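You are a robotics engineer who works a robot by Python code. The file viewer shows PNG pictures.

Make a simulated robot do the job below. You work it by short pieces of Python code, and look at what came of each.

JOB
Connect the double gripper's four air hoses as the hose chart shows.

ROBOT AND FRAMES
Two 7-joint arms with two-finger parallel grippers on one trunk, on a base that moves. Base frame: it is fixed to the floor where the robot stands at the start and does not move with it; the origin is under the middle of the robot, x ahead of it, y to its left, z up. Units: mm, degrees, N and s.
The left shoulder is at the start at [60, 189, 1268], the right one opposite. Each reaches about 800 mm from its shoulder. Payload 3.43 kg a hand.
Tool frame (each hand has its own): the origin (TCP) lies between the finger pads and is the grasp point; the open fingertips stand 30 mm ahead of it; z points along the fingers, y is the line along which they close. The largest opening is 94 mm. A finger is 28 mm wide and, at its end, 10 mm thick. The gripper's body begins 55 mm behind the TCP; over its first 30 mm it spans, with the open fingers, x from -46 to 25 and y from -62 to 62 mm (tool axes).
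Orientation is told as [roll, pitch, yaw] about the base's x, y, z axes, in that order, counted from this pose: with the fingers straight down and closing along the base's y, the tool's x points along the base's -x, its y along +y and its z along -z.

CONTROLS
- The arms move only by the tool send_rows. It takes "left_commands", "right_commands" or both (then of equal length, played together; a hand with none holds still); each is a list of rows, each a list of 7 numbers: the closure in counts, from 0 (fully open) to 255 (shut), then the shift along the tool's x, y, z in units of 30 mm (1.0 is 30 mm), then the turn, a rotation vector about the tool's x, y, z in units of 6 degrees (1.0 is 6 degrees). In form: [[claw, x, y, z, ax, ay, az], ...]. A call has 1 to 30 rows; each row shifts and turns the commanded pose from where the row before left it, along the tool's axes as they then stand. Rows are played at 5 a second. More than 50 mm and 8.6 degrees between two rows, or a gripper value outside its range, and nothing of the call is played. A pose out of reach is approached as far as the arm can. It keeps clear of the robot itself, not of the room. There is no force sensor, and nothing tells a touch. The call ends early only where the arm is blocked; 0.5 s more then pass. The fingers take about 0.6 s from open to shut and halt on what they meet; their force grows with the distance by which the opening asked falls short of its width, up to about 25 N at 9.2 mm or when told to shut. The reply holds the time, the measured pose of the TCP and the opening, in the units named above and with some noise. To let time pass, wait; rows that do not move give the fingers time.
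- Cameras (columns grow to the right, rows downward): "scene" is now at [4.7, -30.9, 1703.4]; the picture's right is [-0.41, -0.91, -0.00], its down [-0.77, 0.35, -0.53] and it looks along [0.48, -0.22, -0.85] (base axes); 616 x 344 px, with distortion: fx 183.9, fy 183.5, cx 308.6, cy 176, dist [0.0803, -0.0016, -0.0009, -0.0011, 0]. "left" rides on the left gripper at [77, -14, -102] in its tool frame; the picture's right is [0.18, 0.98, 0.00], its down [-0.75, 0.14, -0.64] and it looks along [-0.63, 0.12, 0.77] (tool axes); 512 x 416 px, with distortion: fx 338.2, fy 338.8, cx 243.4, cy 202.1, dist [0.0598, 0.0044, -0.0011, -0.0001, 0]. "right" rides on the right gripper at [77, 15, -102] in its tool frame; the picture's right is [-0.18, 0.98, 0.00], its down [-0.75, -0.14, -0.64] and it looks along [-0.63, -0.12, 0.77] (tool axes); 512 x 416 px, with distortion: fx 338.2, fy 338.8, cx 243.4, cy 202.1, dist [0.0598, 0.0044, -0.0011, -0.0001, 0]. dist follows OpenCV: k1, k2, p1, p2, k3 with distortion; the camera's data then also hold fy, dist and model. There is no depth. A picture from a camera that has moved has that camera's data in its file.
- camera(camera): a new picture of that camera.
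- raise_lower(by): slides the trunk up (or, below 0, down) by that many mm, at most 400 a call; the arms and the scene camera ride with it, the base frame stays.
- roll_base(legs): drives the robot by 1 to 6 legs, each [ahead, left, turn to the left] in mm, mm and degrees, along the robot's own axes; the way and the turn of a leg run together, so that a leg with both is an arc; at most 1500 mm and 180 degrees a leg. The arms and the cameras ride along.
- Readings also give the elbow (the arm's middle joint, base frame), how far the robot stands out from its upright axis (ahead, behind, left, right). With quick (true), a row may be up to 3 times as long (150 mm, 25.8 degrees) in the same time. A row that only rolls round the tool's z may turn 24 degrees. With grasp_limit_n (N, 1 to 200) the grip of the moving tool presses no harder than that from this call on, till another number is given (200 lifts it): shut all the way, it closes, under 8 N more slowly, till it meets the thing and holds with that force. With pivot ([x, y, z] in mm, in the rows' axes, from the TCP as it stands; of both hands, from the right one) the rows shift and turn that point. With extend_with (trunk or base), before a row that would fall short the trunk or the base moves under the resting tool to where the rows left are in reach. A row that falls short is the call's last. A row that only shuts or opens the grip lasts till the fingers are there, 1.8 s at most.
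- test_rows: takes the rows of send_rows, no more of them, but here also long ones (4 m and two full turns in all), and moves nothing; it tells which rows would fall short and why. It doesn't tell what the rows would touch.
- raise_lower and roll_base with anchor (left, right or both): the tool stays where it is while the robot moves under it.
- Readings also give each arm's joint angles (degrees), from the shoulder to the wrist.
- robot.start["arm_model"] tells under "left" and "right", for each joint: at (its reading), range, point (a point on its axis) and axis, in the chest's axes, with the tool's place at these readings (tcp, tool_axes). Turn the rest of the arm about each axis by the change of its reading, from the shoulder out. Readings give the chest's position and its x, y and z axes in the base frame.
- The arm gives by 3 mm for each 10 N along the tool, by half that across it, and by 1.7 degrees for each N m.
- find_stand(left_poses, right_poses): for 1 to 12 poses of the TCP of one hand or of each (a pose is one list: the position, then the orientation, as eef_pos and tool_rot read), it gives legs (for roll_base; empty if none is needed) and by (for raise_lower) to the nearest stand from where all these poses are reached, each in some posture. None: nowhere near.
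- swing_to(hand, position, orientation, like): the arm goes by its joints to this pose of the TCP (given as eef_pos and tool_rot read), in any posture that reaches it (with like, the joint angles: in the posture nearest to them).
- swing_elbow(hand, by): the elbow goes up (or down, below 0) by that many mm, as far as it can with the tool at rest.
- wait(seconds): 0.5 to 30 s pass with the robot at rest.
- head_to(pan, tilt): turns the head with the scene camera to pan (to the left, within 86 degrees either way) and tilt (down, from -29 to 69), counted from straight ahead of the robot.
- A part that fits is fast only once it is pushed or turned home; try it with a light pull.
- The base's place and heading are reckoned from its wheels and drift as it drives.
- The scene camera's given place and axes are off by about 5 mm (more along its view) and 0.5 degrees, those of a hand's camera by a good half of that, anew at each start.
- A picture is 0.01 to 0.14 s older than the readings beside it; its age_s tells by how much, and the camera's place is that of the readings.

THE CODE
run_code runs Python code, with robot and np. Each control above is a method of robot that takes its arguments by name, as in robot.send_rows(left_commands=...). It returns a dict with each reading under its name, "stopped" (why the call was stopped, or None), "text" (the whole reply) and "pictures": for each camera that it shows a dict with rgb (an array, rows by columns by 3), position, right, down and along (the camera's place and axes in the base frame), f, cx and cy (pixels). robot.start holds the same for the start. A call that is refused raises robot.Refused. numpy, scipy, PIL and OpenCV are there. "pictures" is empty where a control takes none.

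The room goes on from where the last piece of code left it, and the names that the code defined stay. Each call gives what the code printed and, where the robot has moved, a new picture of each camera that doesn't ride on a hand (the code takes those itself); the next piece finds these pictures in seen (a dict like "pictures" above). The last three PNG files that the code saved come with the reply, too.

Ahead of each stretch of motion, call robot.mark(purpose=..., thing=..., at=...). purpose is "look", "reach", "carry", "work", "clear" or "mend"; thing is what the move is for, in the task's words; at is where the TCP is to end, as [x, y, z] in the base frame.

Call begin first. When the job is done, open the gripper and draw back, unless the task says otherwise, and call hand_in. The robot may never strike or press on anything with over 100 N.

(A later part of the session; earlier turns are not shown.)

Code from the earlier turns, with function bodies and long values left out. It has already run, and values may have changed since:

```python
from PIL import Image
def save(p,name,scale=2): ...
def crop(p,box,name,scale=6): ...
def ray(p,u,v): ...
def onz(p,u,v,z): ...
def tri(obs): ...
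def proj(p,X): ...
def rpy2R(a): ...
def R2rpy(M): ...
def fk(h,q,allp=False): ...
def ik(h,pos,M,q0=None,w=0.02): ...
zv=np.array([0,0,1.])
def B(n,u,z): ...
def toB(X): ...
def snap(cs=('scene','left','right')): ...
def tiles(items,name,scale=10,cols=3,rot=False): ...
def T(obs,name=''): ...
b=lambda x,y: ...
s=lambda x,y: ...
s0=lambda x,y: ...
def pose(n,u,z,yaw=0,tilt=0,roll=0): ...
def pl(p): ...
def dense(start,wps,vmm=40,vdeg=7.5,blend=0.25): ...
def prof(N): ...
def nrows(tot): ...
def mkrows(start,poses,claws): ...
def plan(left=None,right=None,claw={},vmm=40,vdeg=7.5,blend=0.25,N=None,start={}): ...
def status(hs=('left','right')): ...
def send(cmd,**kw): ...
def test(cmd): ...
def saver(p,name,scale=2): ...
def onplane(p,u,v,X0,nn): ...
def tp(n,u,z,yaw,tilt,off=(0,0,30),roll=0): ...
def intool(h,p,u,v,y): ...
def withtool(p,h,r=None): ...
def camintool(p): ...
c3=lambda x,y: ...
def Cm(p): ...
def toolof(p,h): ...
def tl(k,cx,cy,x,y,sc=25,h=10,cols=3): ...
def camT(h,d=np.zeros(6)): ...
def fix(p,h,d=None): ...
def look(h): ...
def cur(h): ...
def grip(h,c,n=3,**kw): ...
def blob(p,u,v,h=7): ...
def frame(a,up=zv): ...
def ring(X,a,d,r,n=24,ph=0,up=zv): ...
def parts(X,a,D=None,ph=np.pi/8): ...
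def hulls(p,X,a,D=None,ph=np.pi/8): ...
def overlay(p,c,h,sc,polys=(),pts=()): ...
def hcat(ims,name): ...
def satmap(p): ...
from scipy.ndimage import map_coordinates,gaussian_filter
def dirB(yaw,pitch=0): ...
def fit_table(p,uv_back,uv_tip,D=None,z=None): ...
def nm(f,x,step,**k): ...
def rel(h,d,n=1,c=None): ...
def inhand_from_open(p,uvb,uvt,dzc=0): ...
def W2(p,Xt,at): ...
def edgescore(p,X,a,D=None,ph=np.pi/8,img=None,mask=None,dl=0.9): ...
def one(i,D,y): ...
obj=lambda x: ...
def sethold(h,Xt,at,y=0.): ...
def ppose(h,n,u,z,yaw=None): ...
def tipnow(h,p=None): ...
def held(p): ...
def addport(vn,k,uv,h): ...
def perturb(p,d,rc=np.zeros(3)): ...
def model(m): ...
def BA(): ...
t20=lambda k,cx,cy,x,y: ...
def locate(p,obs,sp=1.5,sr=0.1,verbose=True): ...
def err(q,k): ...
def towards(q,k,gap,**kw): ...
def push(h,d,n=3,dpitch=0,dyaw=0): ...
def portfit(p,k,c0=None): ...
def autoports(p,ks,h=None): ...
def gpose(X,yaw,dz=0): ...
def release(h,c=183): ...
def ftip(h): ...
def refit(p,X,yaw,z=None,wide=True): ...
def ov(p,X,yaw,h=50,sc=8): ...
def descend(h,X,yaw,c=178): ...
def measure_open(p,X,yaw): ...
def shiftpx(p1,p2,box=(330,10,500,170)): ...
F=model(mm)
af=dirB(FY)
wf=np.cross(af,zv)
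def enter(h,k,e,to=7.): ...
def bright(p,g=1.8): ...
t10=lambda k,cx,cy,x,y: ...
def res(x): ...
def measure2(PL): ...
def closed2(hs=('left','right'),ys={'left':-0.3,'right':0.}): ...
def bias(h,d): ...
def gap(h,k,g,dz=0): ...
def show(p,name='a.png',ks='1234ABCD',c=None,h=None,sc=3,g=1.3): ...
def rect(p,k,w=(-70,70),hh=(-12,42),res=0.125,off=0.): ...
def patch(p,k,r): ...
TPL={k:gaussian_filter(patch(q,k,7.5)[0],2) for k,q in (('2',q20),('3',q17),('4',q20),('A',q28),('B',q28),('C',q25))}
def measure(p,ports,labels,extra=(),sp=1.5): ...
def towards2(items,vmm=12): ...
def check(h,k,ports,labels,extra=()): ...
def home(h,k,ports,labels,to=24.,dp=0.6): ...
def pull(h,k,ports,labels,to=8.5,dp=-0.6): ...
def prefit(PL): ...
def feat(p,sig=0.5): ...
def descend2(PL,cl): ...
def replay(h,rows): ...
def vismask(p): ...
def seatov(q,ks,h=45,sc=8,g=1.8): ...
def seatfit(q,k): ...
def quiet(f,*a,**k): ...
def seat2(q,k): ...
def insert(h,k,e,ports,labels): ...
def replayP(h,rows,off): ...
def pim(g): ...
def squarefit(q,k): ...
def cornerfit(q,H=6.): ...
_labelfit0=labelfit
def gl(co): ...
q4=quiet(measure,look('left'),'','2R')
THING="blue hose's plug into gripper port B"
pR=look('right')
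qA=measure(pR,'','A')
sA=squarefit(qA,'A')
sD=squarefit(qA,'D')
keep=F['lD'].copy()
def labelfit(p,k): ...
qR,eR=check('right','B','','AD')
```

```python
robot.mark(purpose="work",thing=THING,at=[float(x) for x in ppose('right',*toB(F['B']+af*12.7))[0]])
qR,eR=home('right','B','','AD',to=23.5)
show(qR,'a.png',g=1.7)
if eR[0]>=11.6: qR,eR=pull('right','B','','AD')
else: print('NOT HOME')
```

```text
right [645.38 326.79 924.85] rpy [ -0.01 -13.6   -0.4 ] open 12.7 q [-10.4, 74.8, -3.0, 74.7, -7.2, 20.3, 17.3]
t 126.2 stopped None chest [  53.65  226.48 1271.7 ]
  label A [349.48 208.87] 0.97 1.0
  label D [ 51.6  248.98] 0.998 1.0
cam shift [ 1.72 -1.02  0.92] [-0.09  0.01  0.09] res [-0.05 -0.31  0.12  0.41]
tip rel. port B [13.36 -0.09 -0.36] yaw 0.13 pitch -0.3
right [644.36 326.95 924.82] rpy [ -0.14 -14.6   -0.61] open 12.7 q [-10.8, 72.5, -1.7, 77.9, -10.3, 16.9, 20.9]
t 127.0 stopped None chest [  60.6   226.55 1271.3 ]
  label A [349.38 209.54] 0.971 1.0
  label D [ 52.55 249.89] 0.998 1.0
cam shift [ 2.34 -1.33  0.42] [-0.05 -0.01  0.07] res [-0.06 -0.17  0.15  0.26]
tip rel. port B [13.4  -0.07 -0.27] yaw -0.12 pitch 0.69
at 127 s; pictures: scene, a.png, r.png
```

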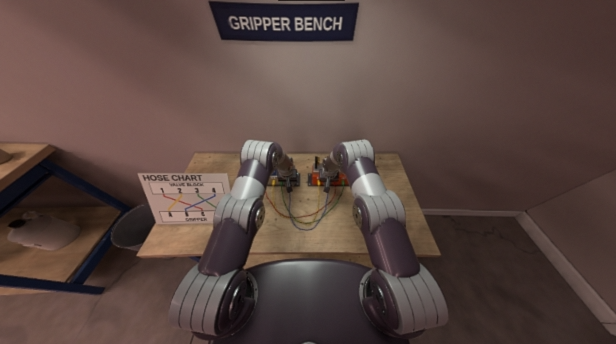

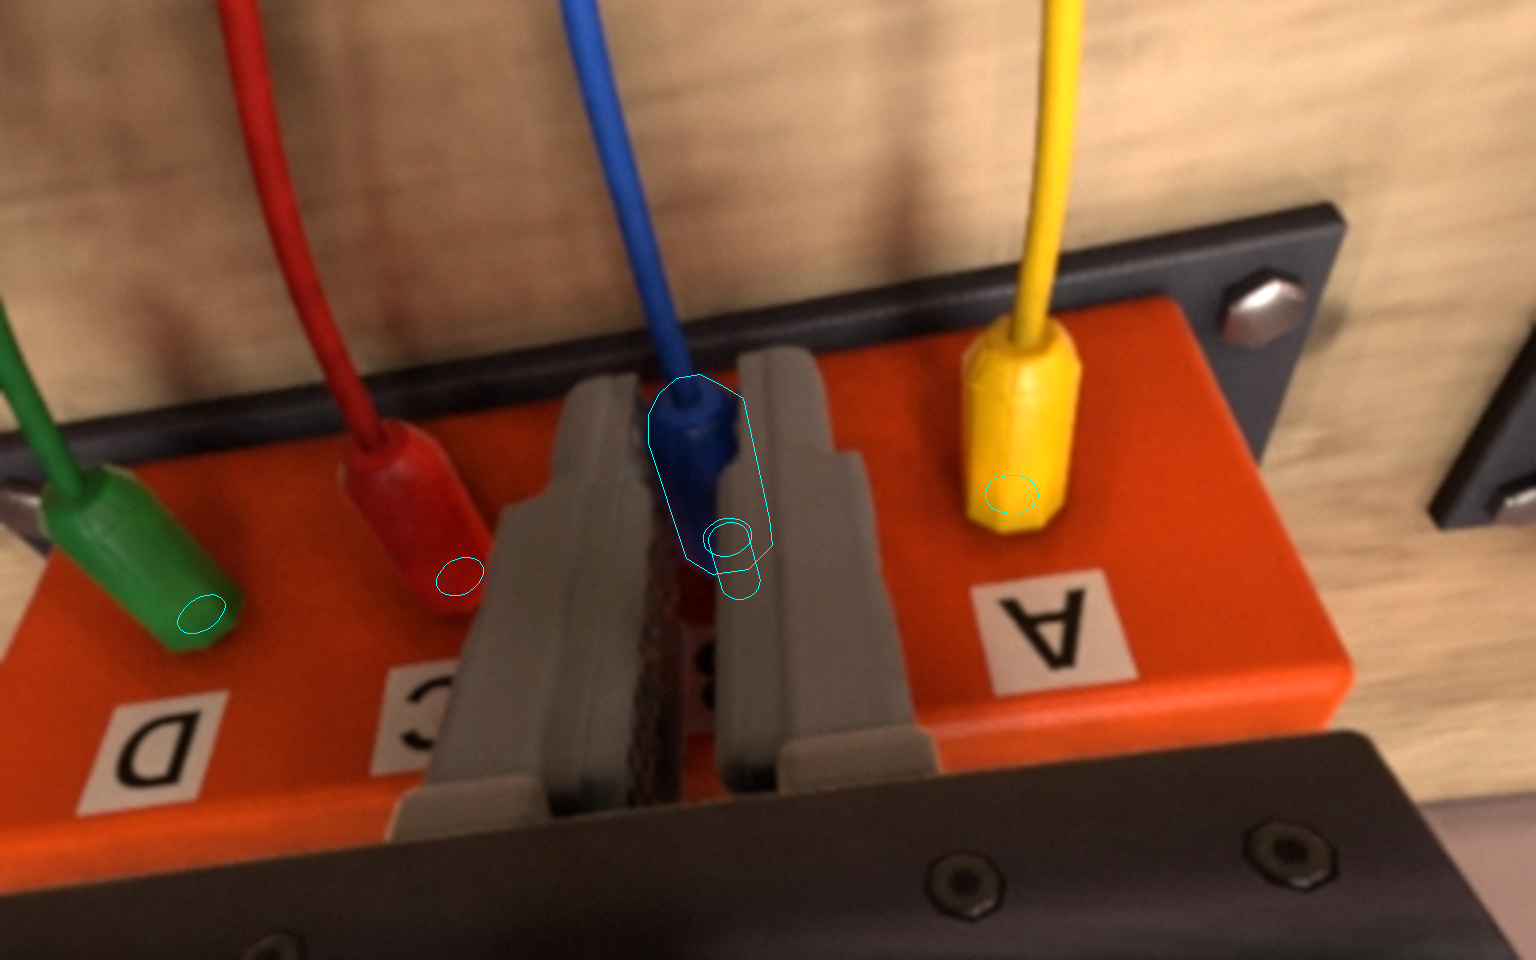

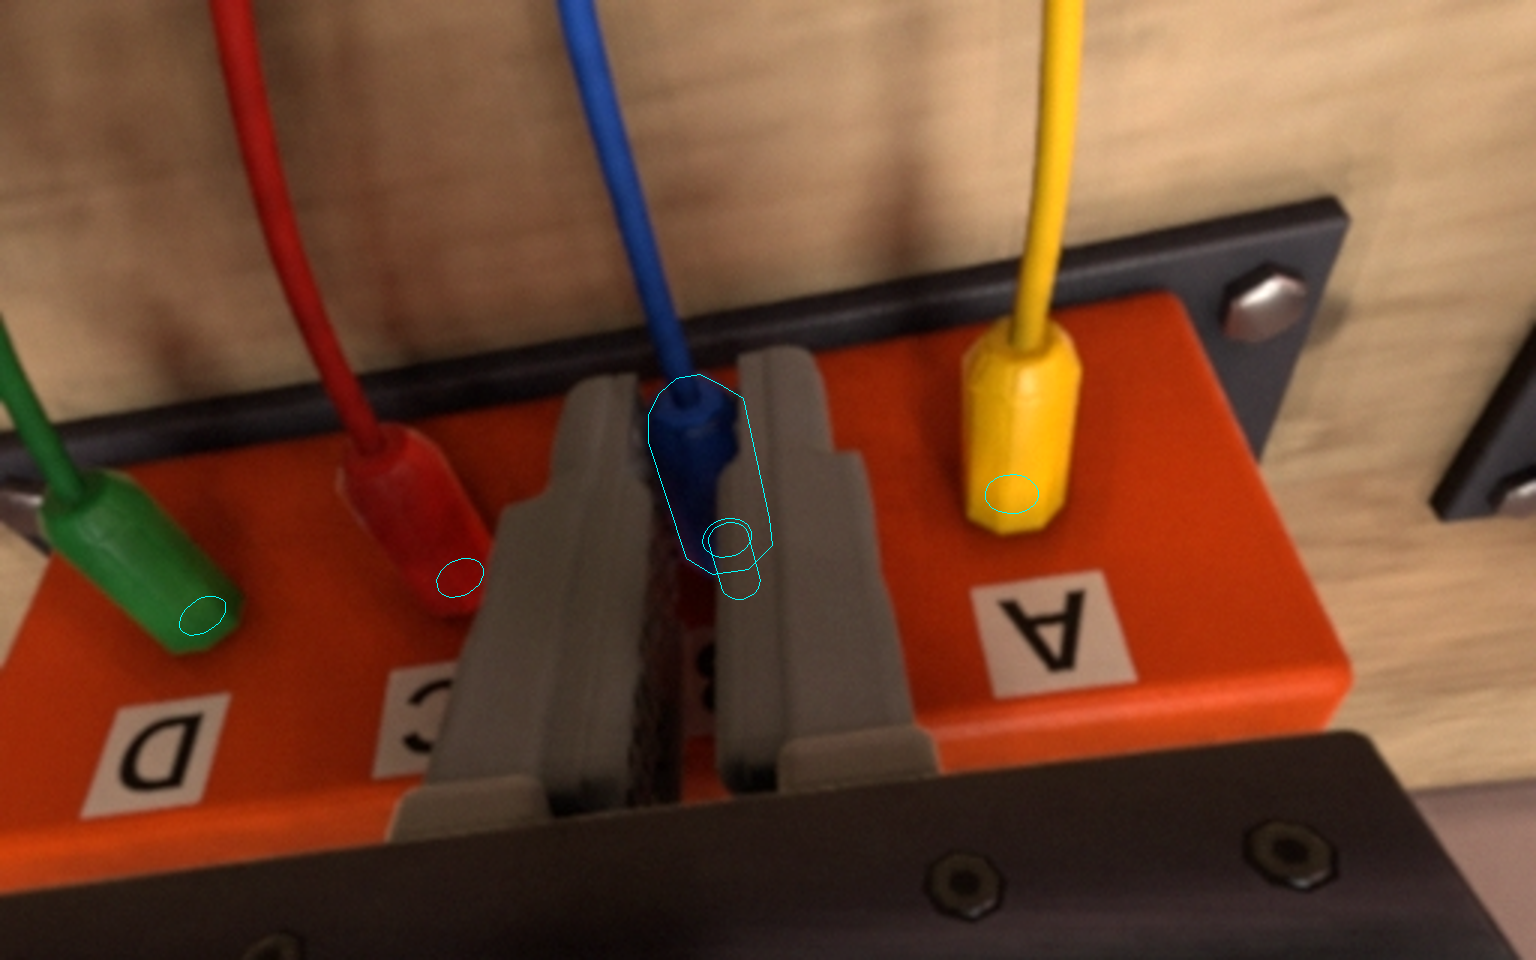

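```python
robot.mark(purpose="clear", thing="blue hose's plug in gripper port B", at=[float(x) for x in cur('right')[0]])
send({'right_commands':release('right',188)})
```

```text
right [640.18 325.8  924.52] rpy [ -0.12 -14.09  -0.71] open 24.9 q [-10.8, 72.4, -1.6, 78.2, -9.7, 17.2, 20.4]
t 127.9 stopped None chest [  58.46  225.81 1270.9 ]
at 128 s; pictures: scene
```

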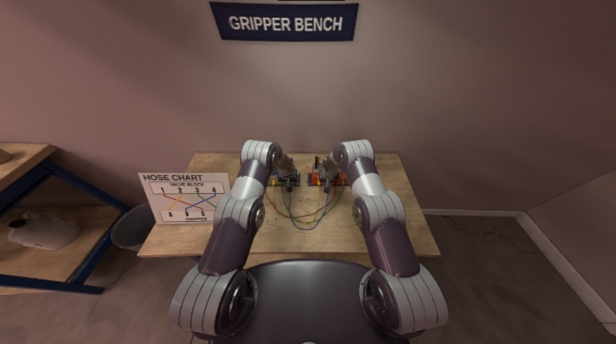

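```python
qB=quiet(measure,look('right'),'','AD');print('seat',[(k,seatfit(qB,k)) for k in 'ABD'])
hcat(seatov(qB,'BA',g=2.5,sc=8),'a.png')
save(bright(qB,1.7),'r.png',3)
q4=quiet(measure,look('left'),'','2R');print('seat',[(k,seatfit(q4,k)) for k in '42'])
fL,fR=ftip('left'),ftip('right');print(fL,fR)
WL=[tp(fL[0]-8,fL[1],fL[2]+42,0,14),tp(fL[0]-60,fL[1]-10,fL[2]+100,0,14),tp(480,50,1050,0,14)]
WR=[tp(fR[0]-8,fR[1],fR[2]+42,0,14),tp(fR[0]-60,fR[1]+10,fR[2]+100,0,14),tp(480,400,1050,0,14)]
cmd=plan(left=WL,right=WR,vmm=32)
for h in('left','right'):
    z=replayP(h,cmd[h+'_commands'],[0,0,30])
    for r_,x_ in zip(cmd[h+'_commands'],z):
        r_[0]=float(188*np.clip(1-(x_[2]-965)/60,0,1))
    print(h,[(int(r_[0]),np.round(toB(x_)).tolist()) for r_,x_ in zip(cmd[h+'_commands'],z)])
test(cmd)
```

```text
seat [('A', 0.5), ('B', 0.5), ('D', 0.0)]
seat [('4', 0.7), ('2', 0.4)]
[650.02 124.06 896.4 ] [647.48 325.95 895.42]
left [(188, [647.0, 124.0, 910.0]), (188, [639.0, 123.0, 934.0]), (188, [623.0, 120.0, 959.0]), (136, [603.0, 116.0, 981.0]), (80, [580.0, 107.0, 999.0]), (38, [556.0, 94.0, 1013.0]), (0, [532.0, 80.0, 1025.0]), (0, [507.0, 66.0, 1037.0]), (0, [489.0, 55.0, 1046.0]), (0, [480.0, 50.0, 1050.0])]
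right [(188, [645.0, 326.0, 909.0]), (188, [636.0, 327.0, 933.0]), (188, [621.0, 330.0, 958.0]), (140, [601.0, 334.0, 980.0]), (84, [579.0, 342.0, 998.0]), (40, [555.0, 355.0, 1012.0]), (2, [531.0, 370.0, 1024.0]), (0, [507.0, 384.0, 1037.0]), (0, [488.0, 395.0, 1046.0]), (0, [480.0, 400.0, 1050.0])]
10 rows: every row is in reach
at 128 s; pictures: scene, a.png, r.png
```

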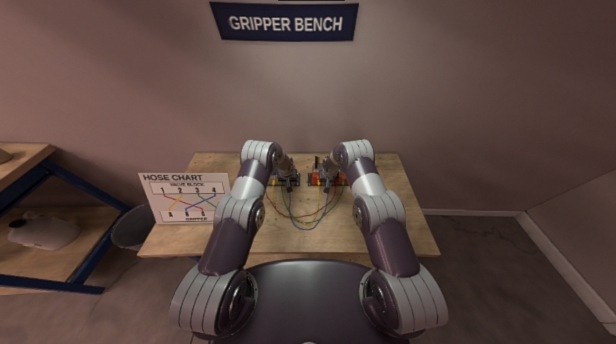

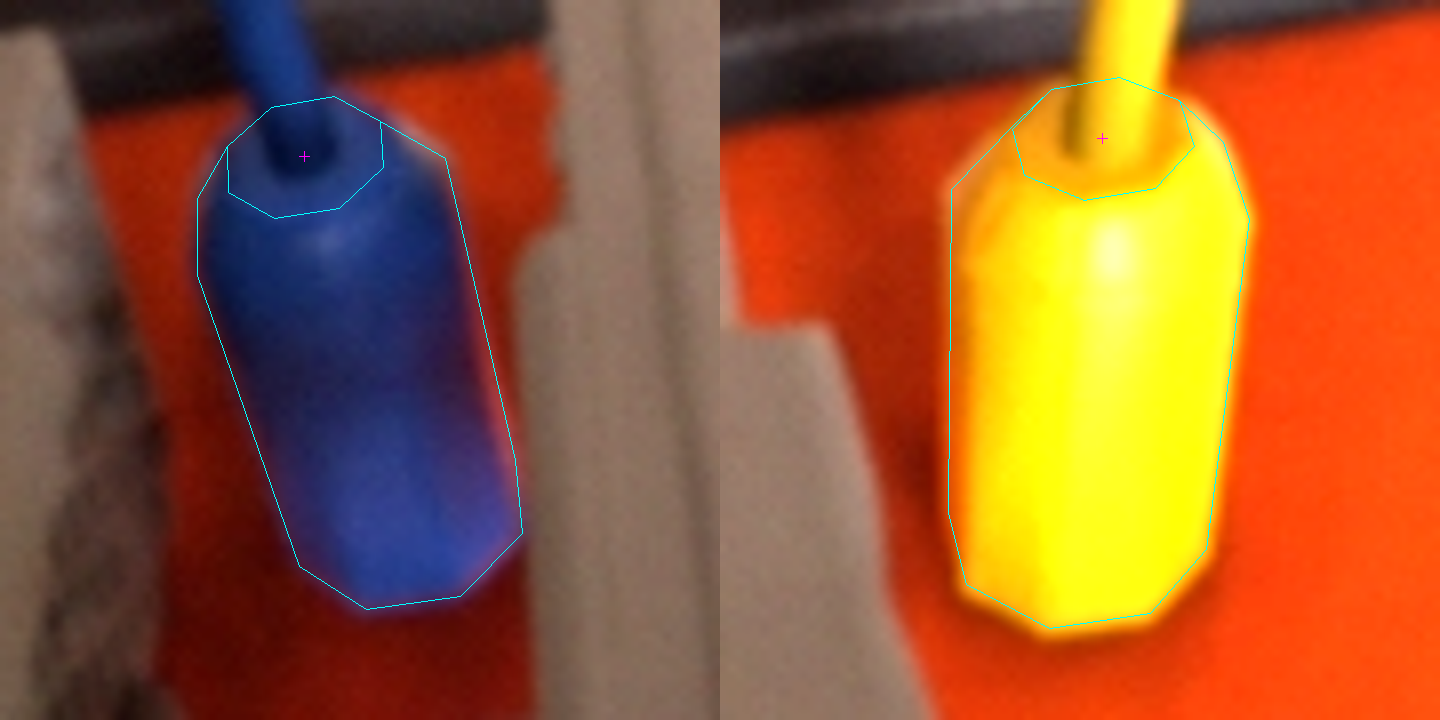

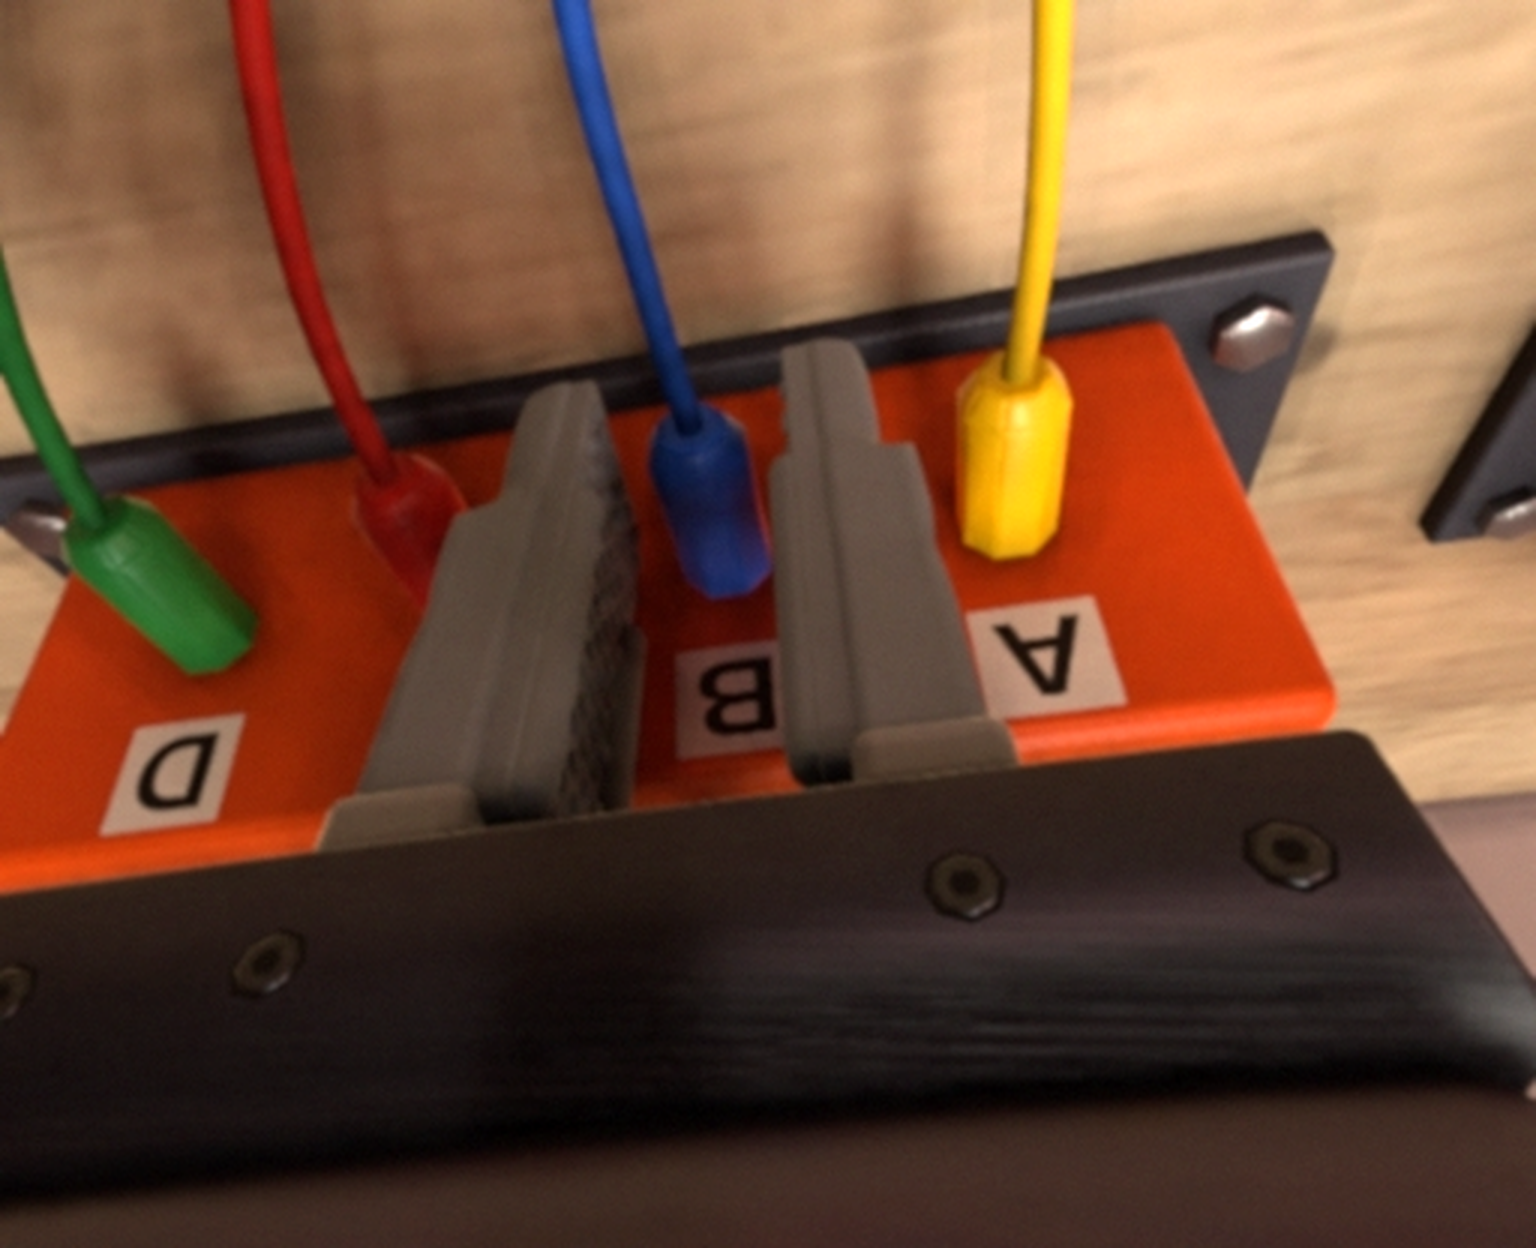

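```python
robot.mark(purpose="clear", thing="the four connected air hoses", at=[float(x) for x in WL[-1][0]])
send(cmd)
```

```text
left [ 473.61   46.22 1077.15] rpy [ -0.05 -14.01  -0.07] open 93.4 q [-1.8, 34.2, -5.3, 134.3, -4.0, 2.6, 5.6]
right [ 472.96  400.86 1081.  ] rpy [  0.24 -13.72   0.3 ] open 92.8 q [-2.4, 27.4, 6.1, 127.7, -3.0, 4.8, 5.0]
t 130.3 stopped None chest [  57.57  223.9  1271.6 ]
at 130 s; pictures: scene
```

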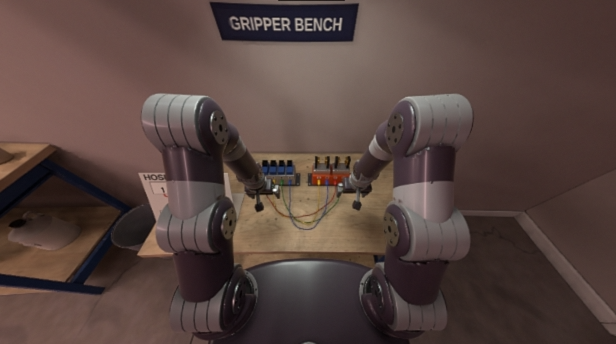

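```python
S=seen['scene'];crop(S,(125,140,385,260),'a.png',7)
pL=look('left');pR=look('right')
Image.fromarray(np.asarray(bright(pL,1.3)['rgb']).astype(np.uint8)).rotate(180).resize((1536,1248),Image.BICUBIC).save('l.png')
Image.fromarray(np.asarray(bright(pR,1.6)['rgb']).astype(np.uint8)).rotate(180).resize((1536,1248),Image.BICUBIC).save('r.png')
status()
```

```text
left [ 473.61   46.22 1077.15] rpy [ -0.05 -14.01  -0.07] open 93.4 q [-1.8, 34.2, -5.3, 134.3, -4.0, 2.6, 5.6]
right [ 472.96  400.86 1081.  ] rpy [  0.24 -13.72   0.3 ] open 92.8 q [-2.4, 27.4, 6.1, 127.7, -3.0, 4.8, 5.0]
t 130.3 stopped None chest [  57.57  223.9  1271.6 ]
at 130 s; pictures: a.png, l.png, r.png
```

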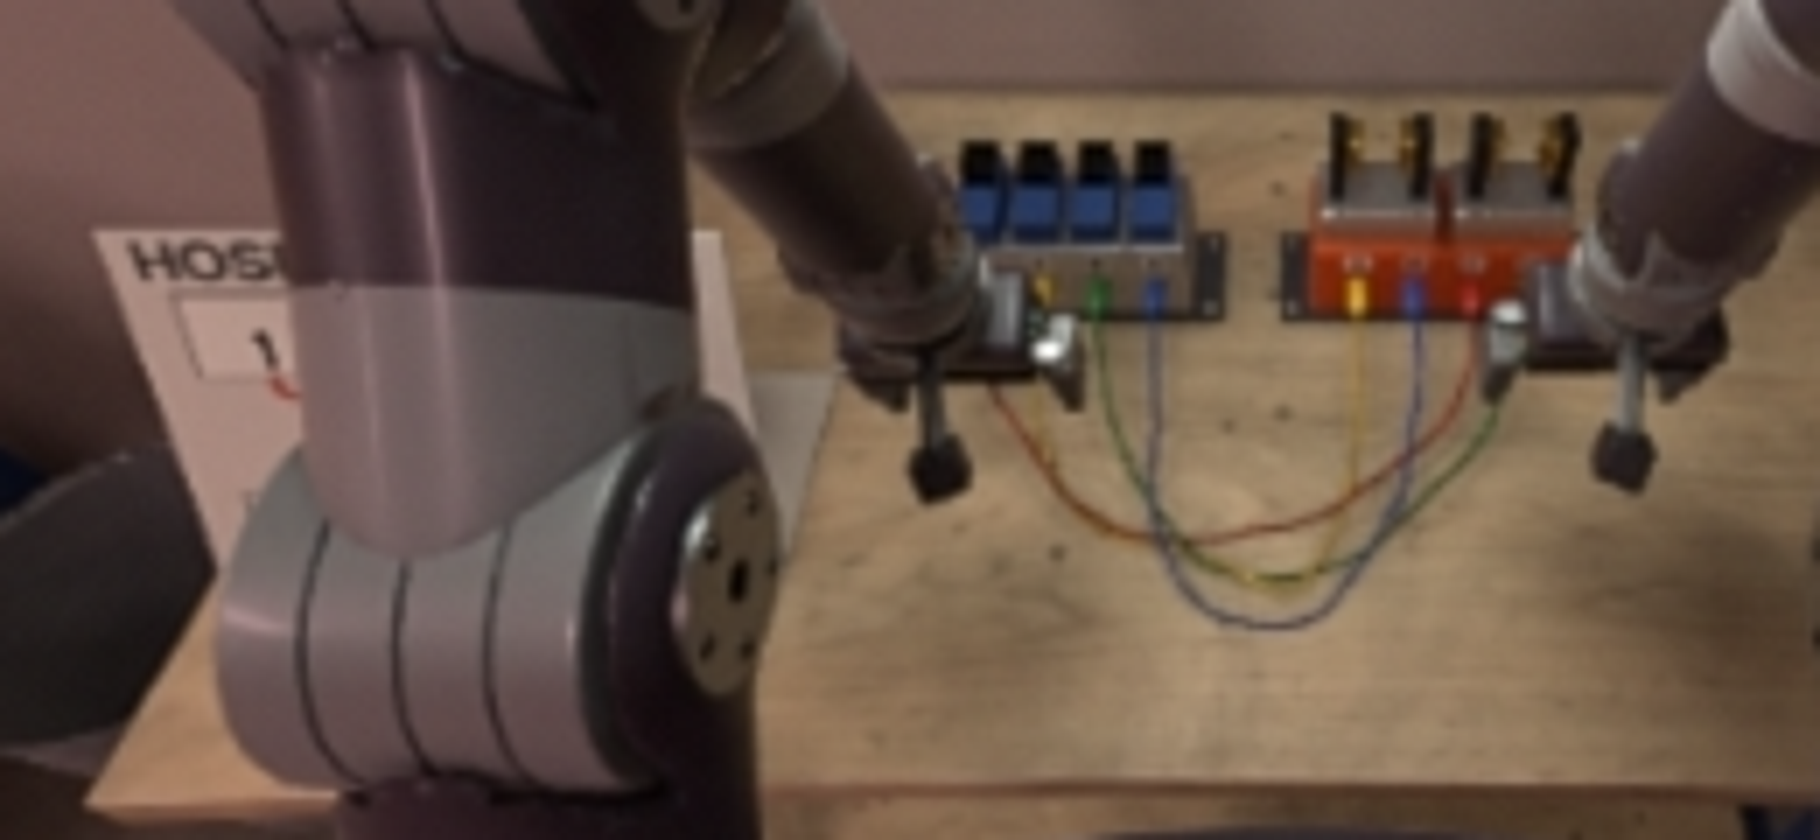

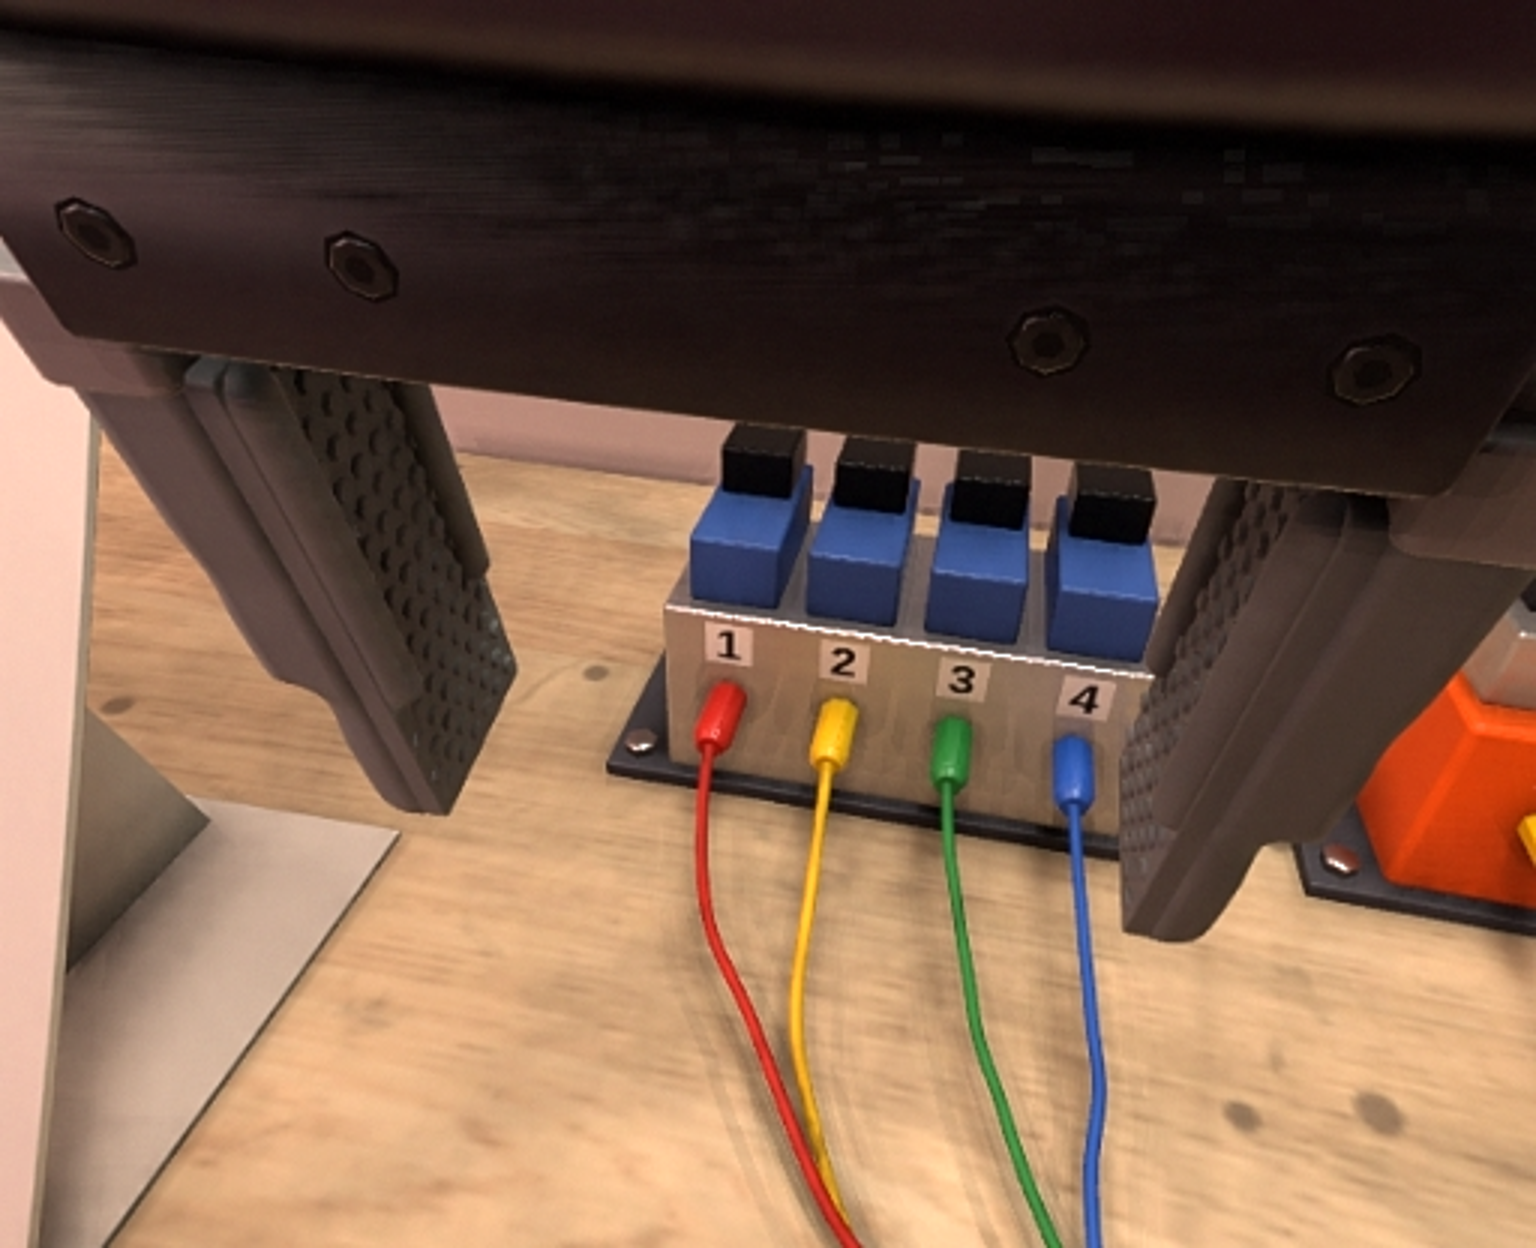

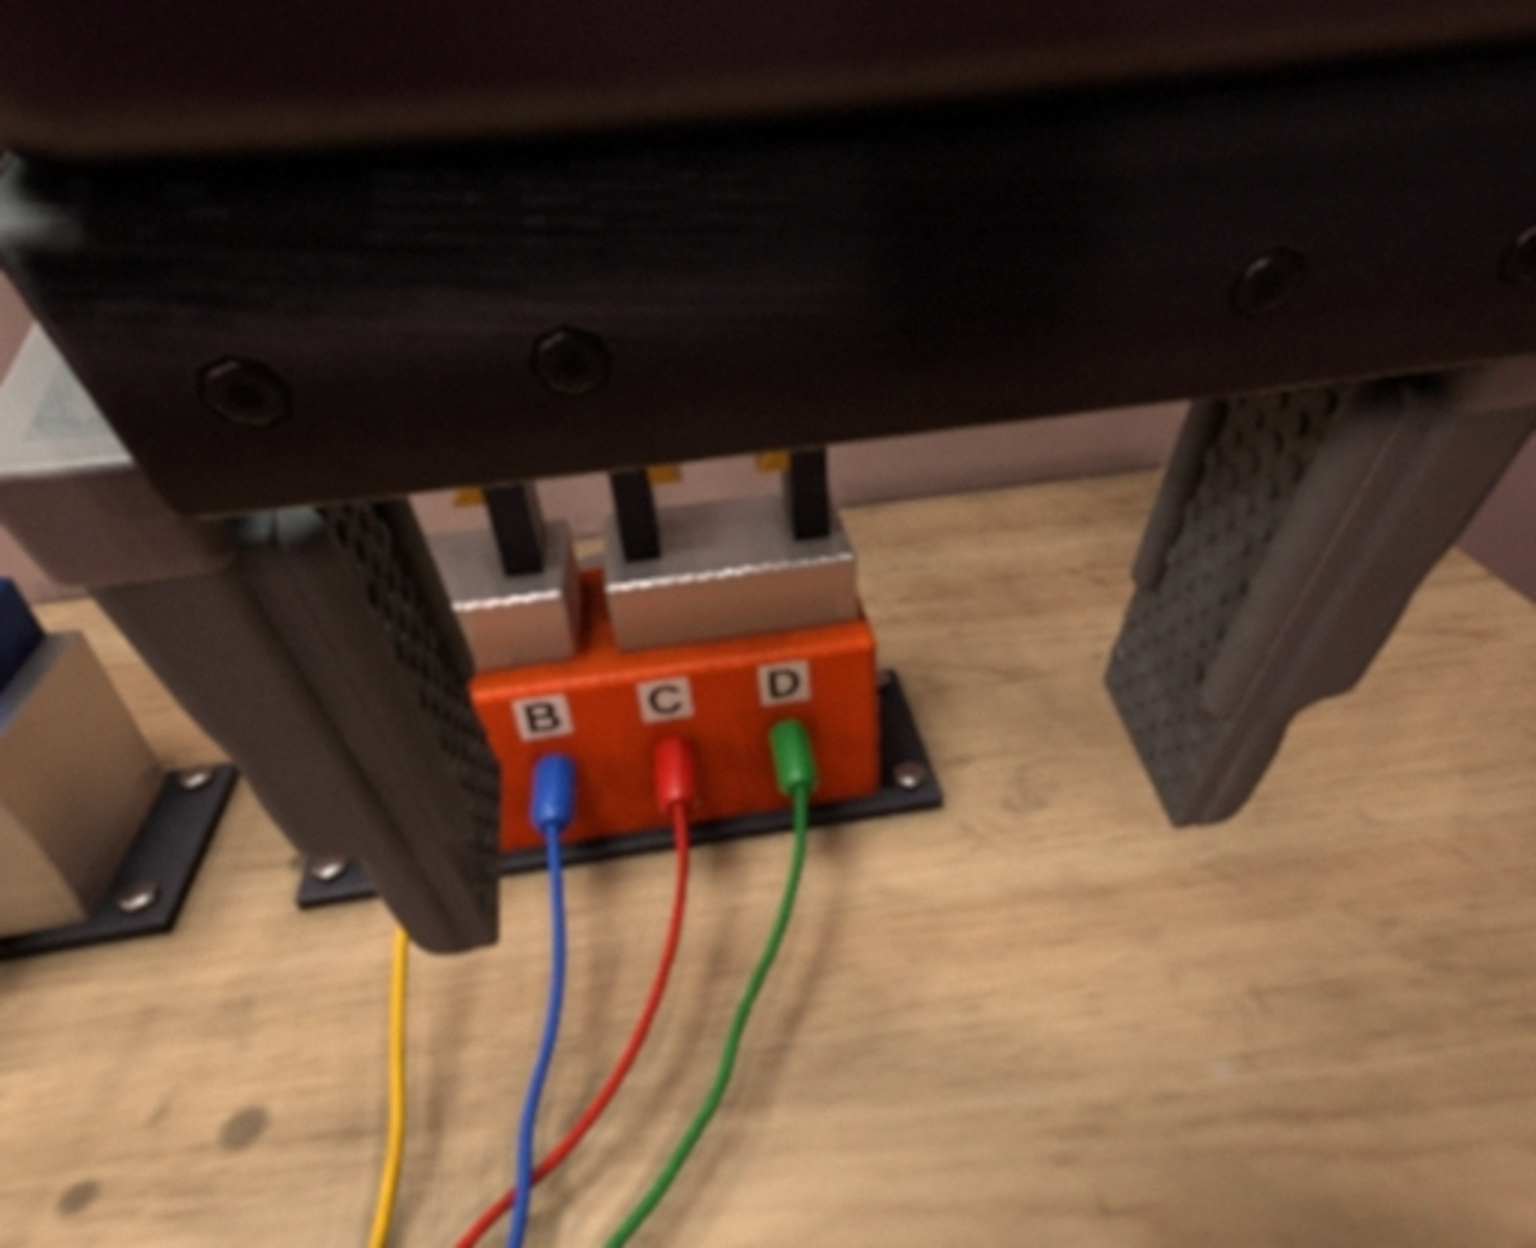

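Request:
hand_in()

```text
Handed in.
```

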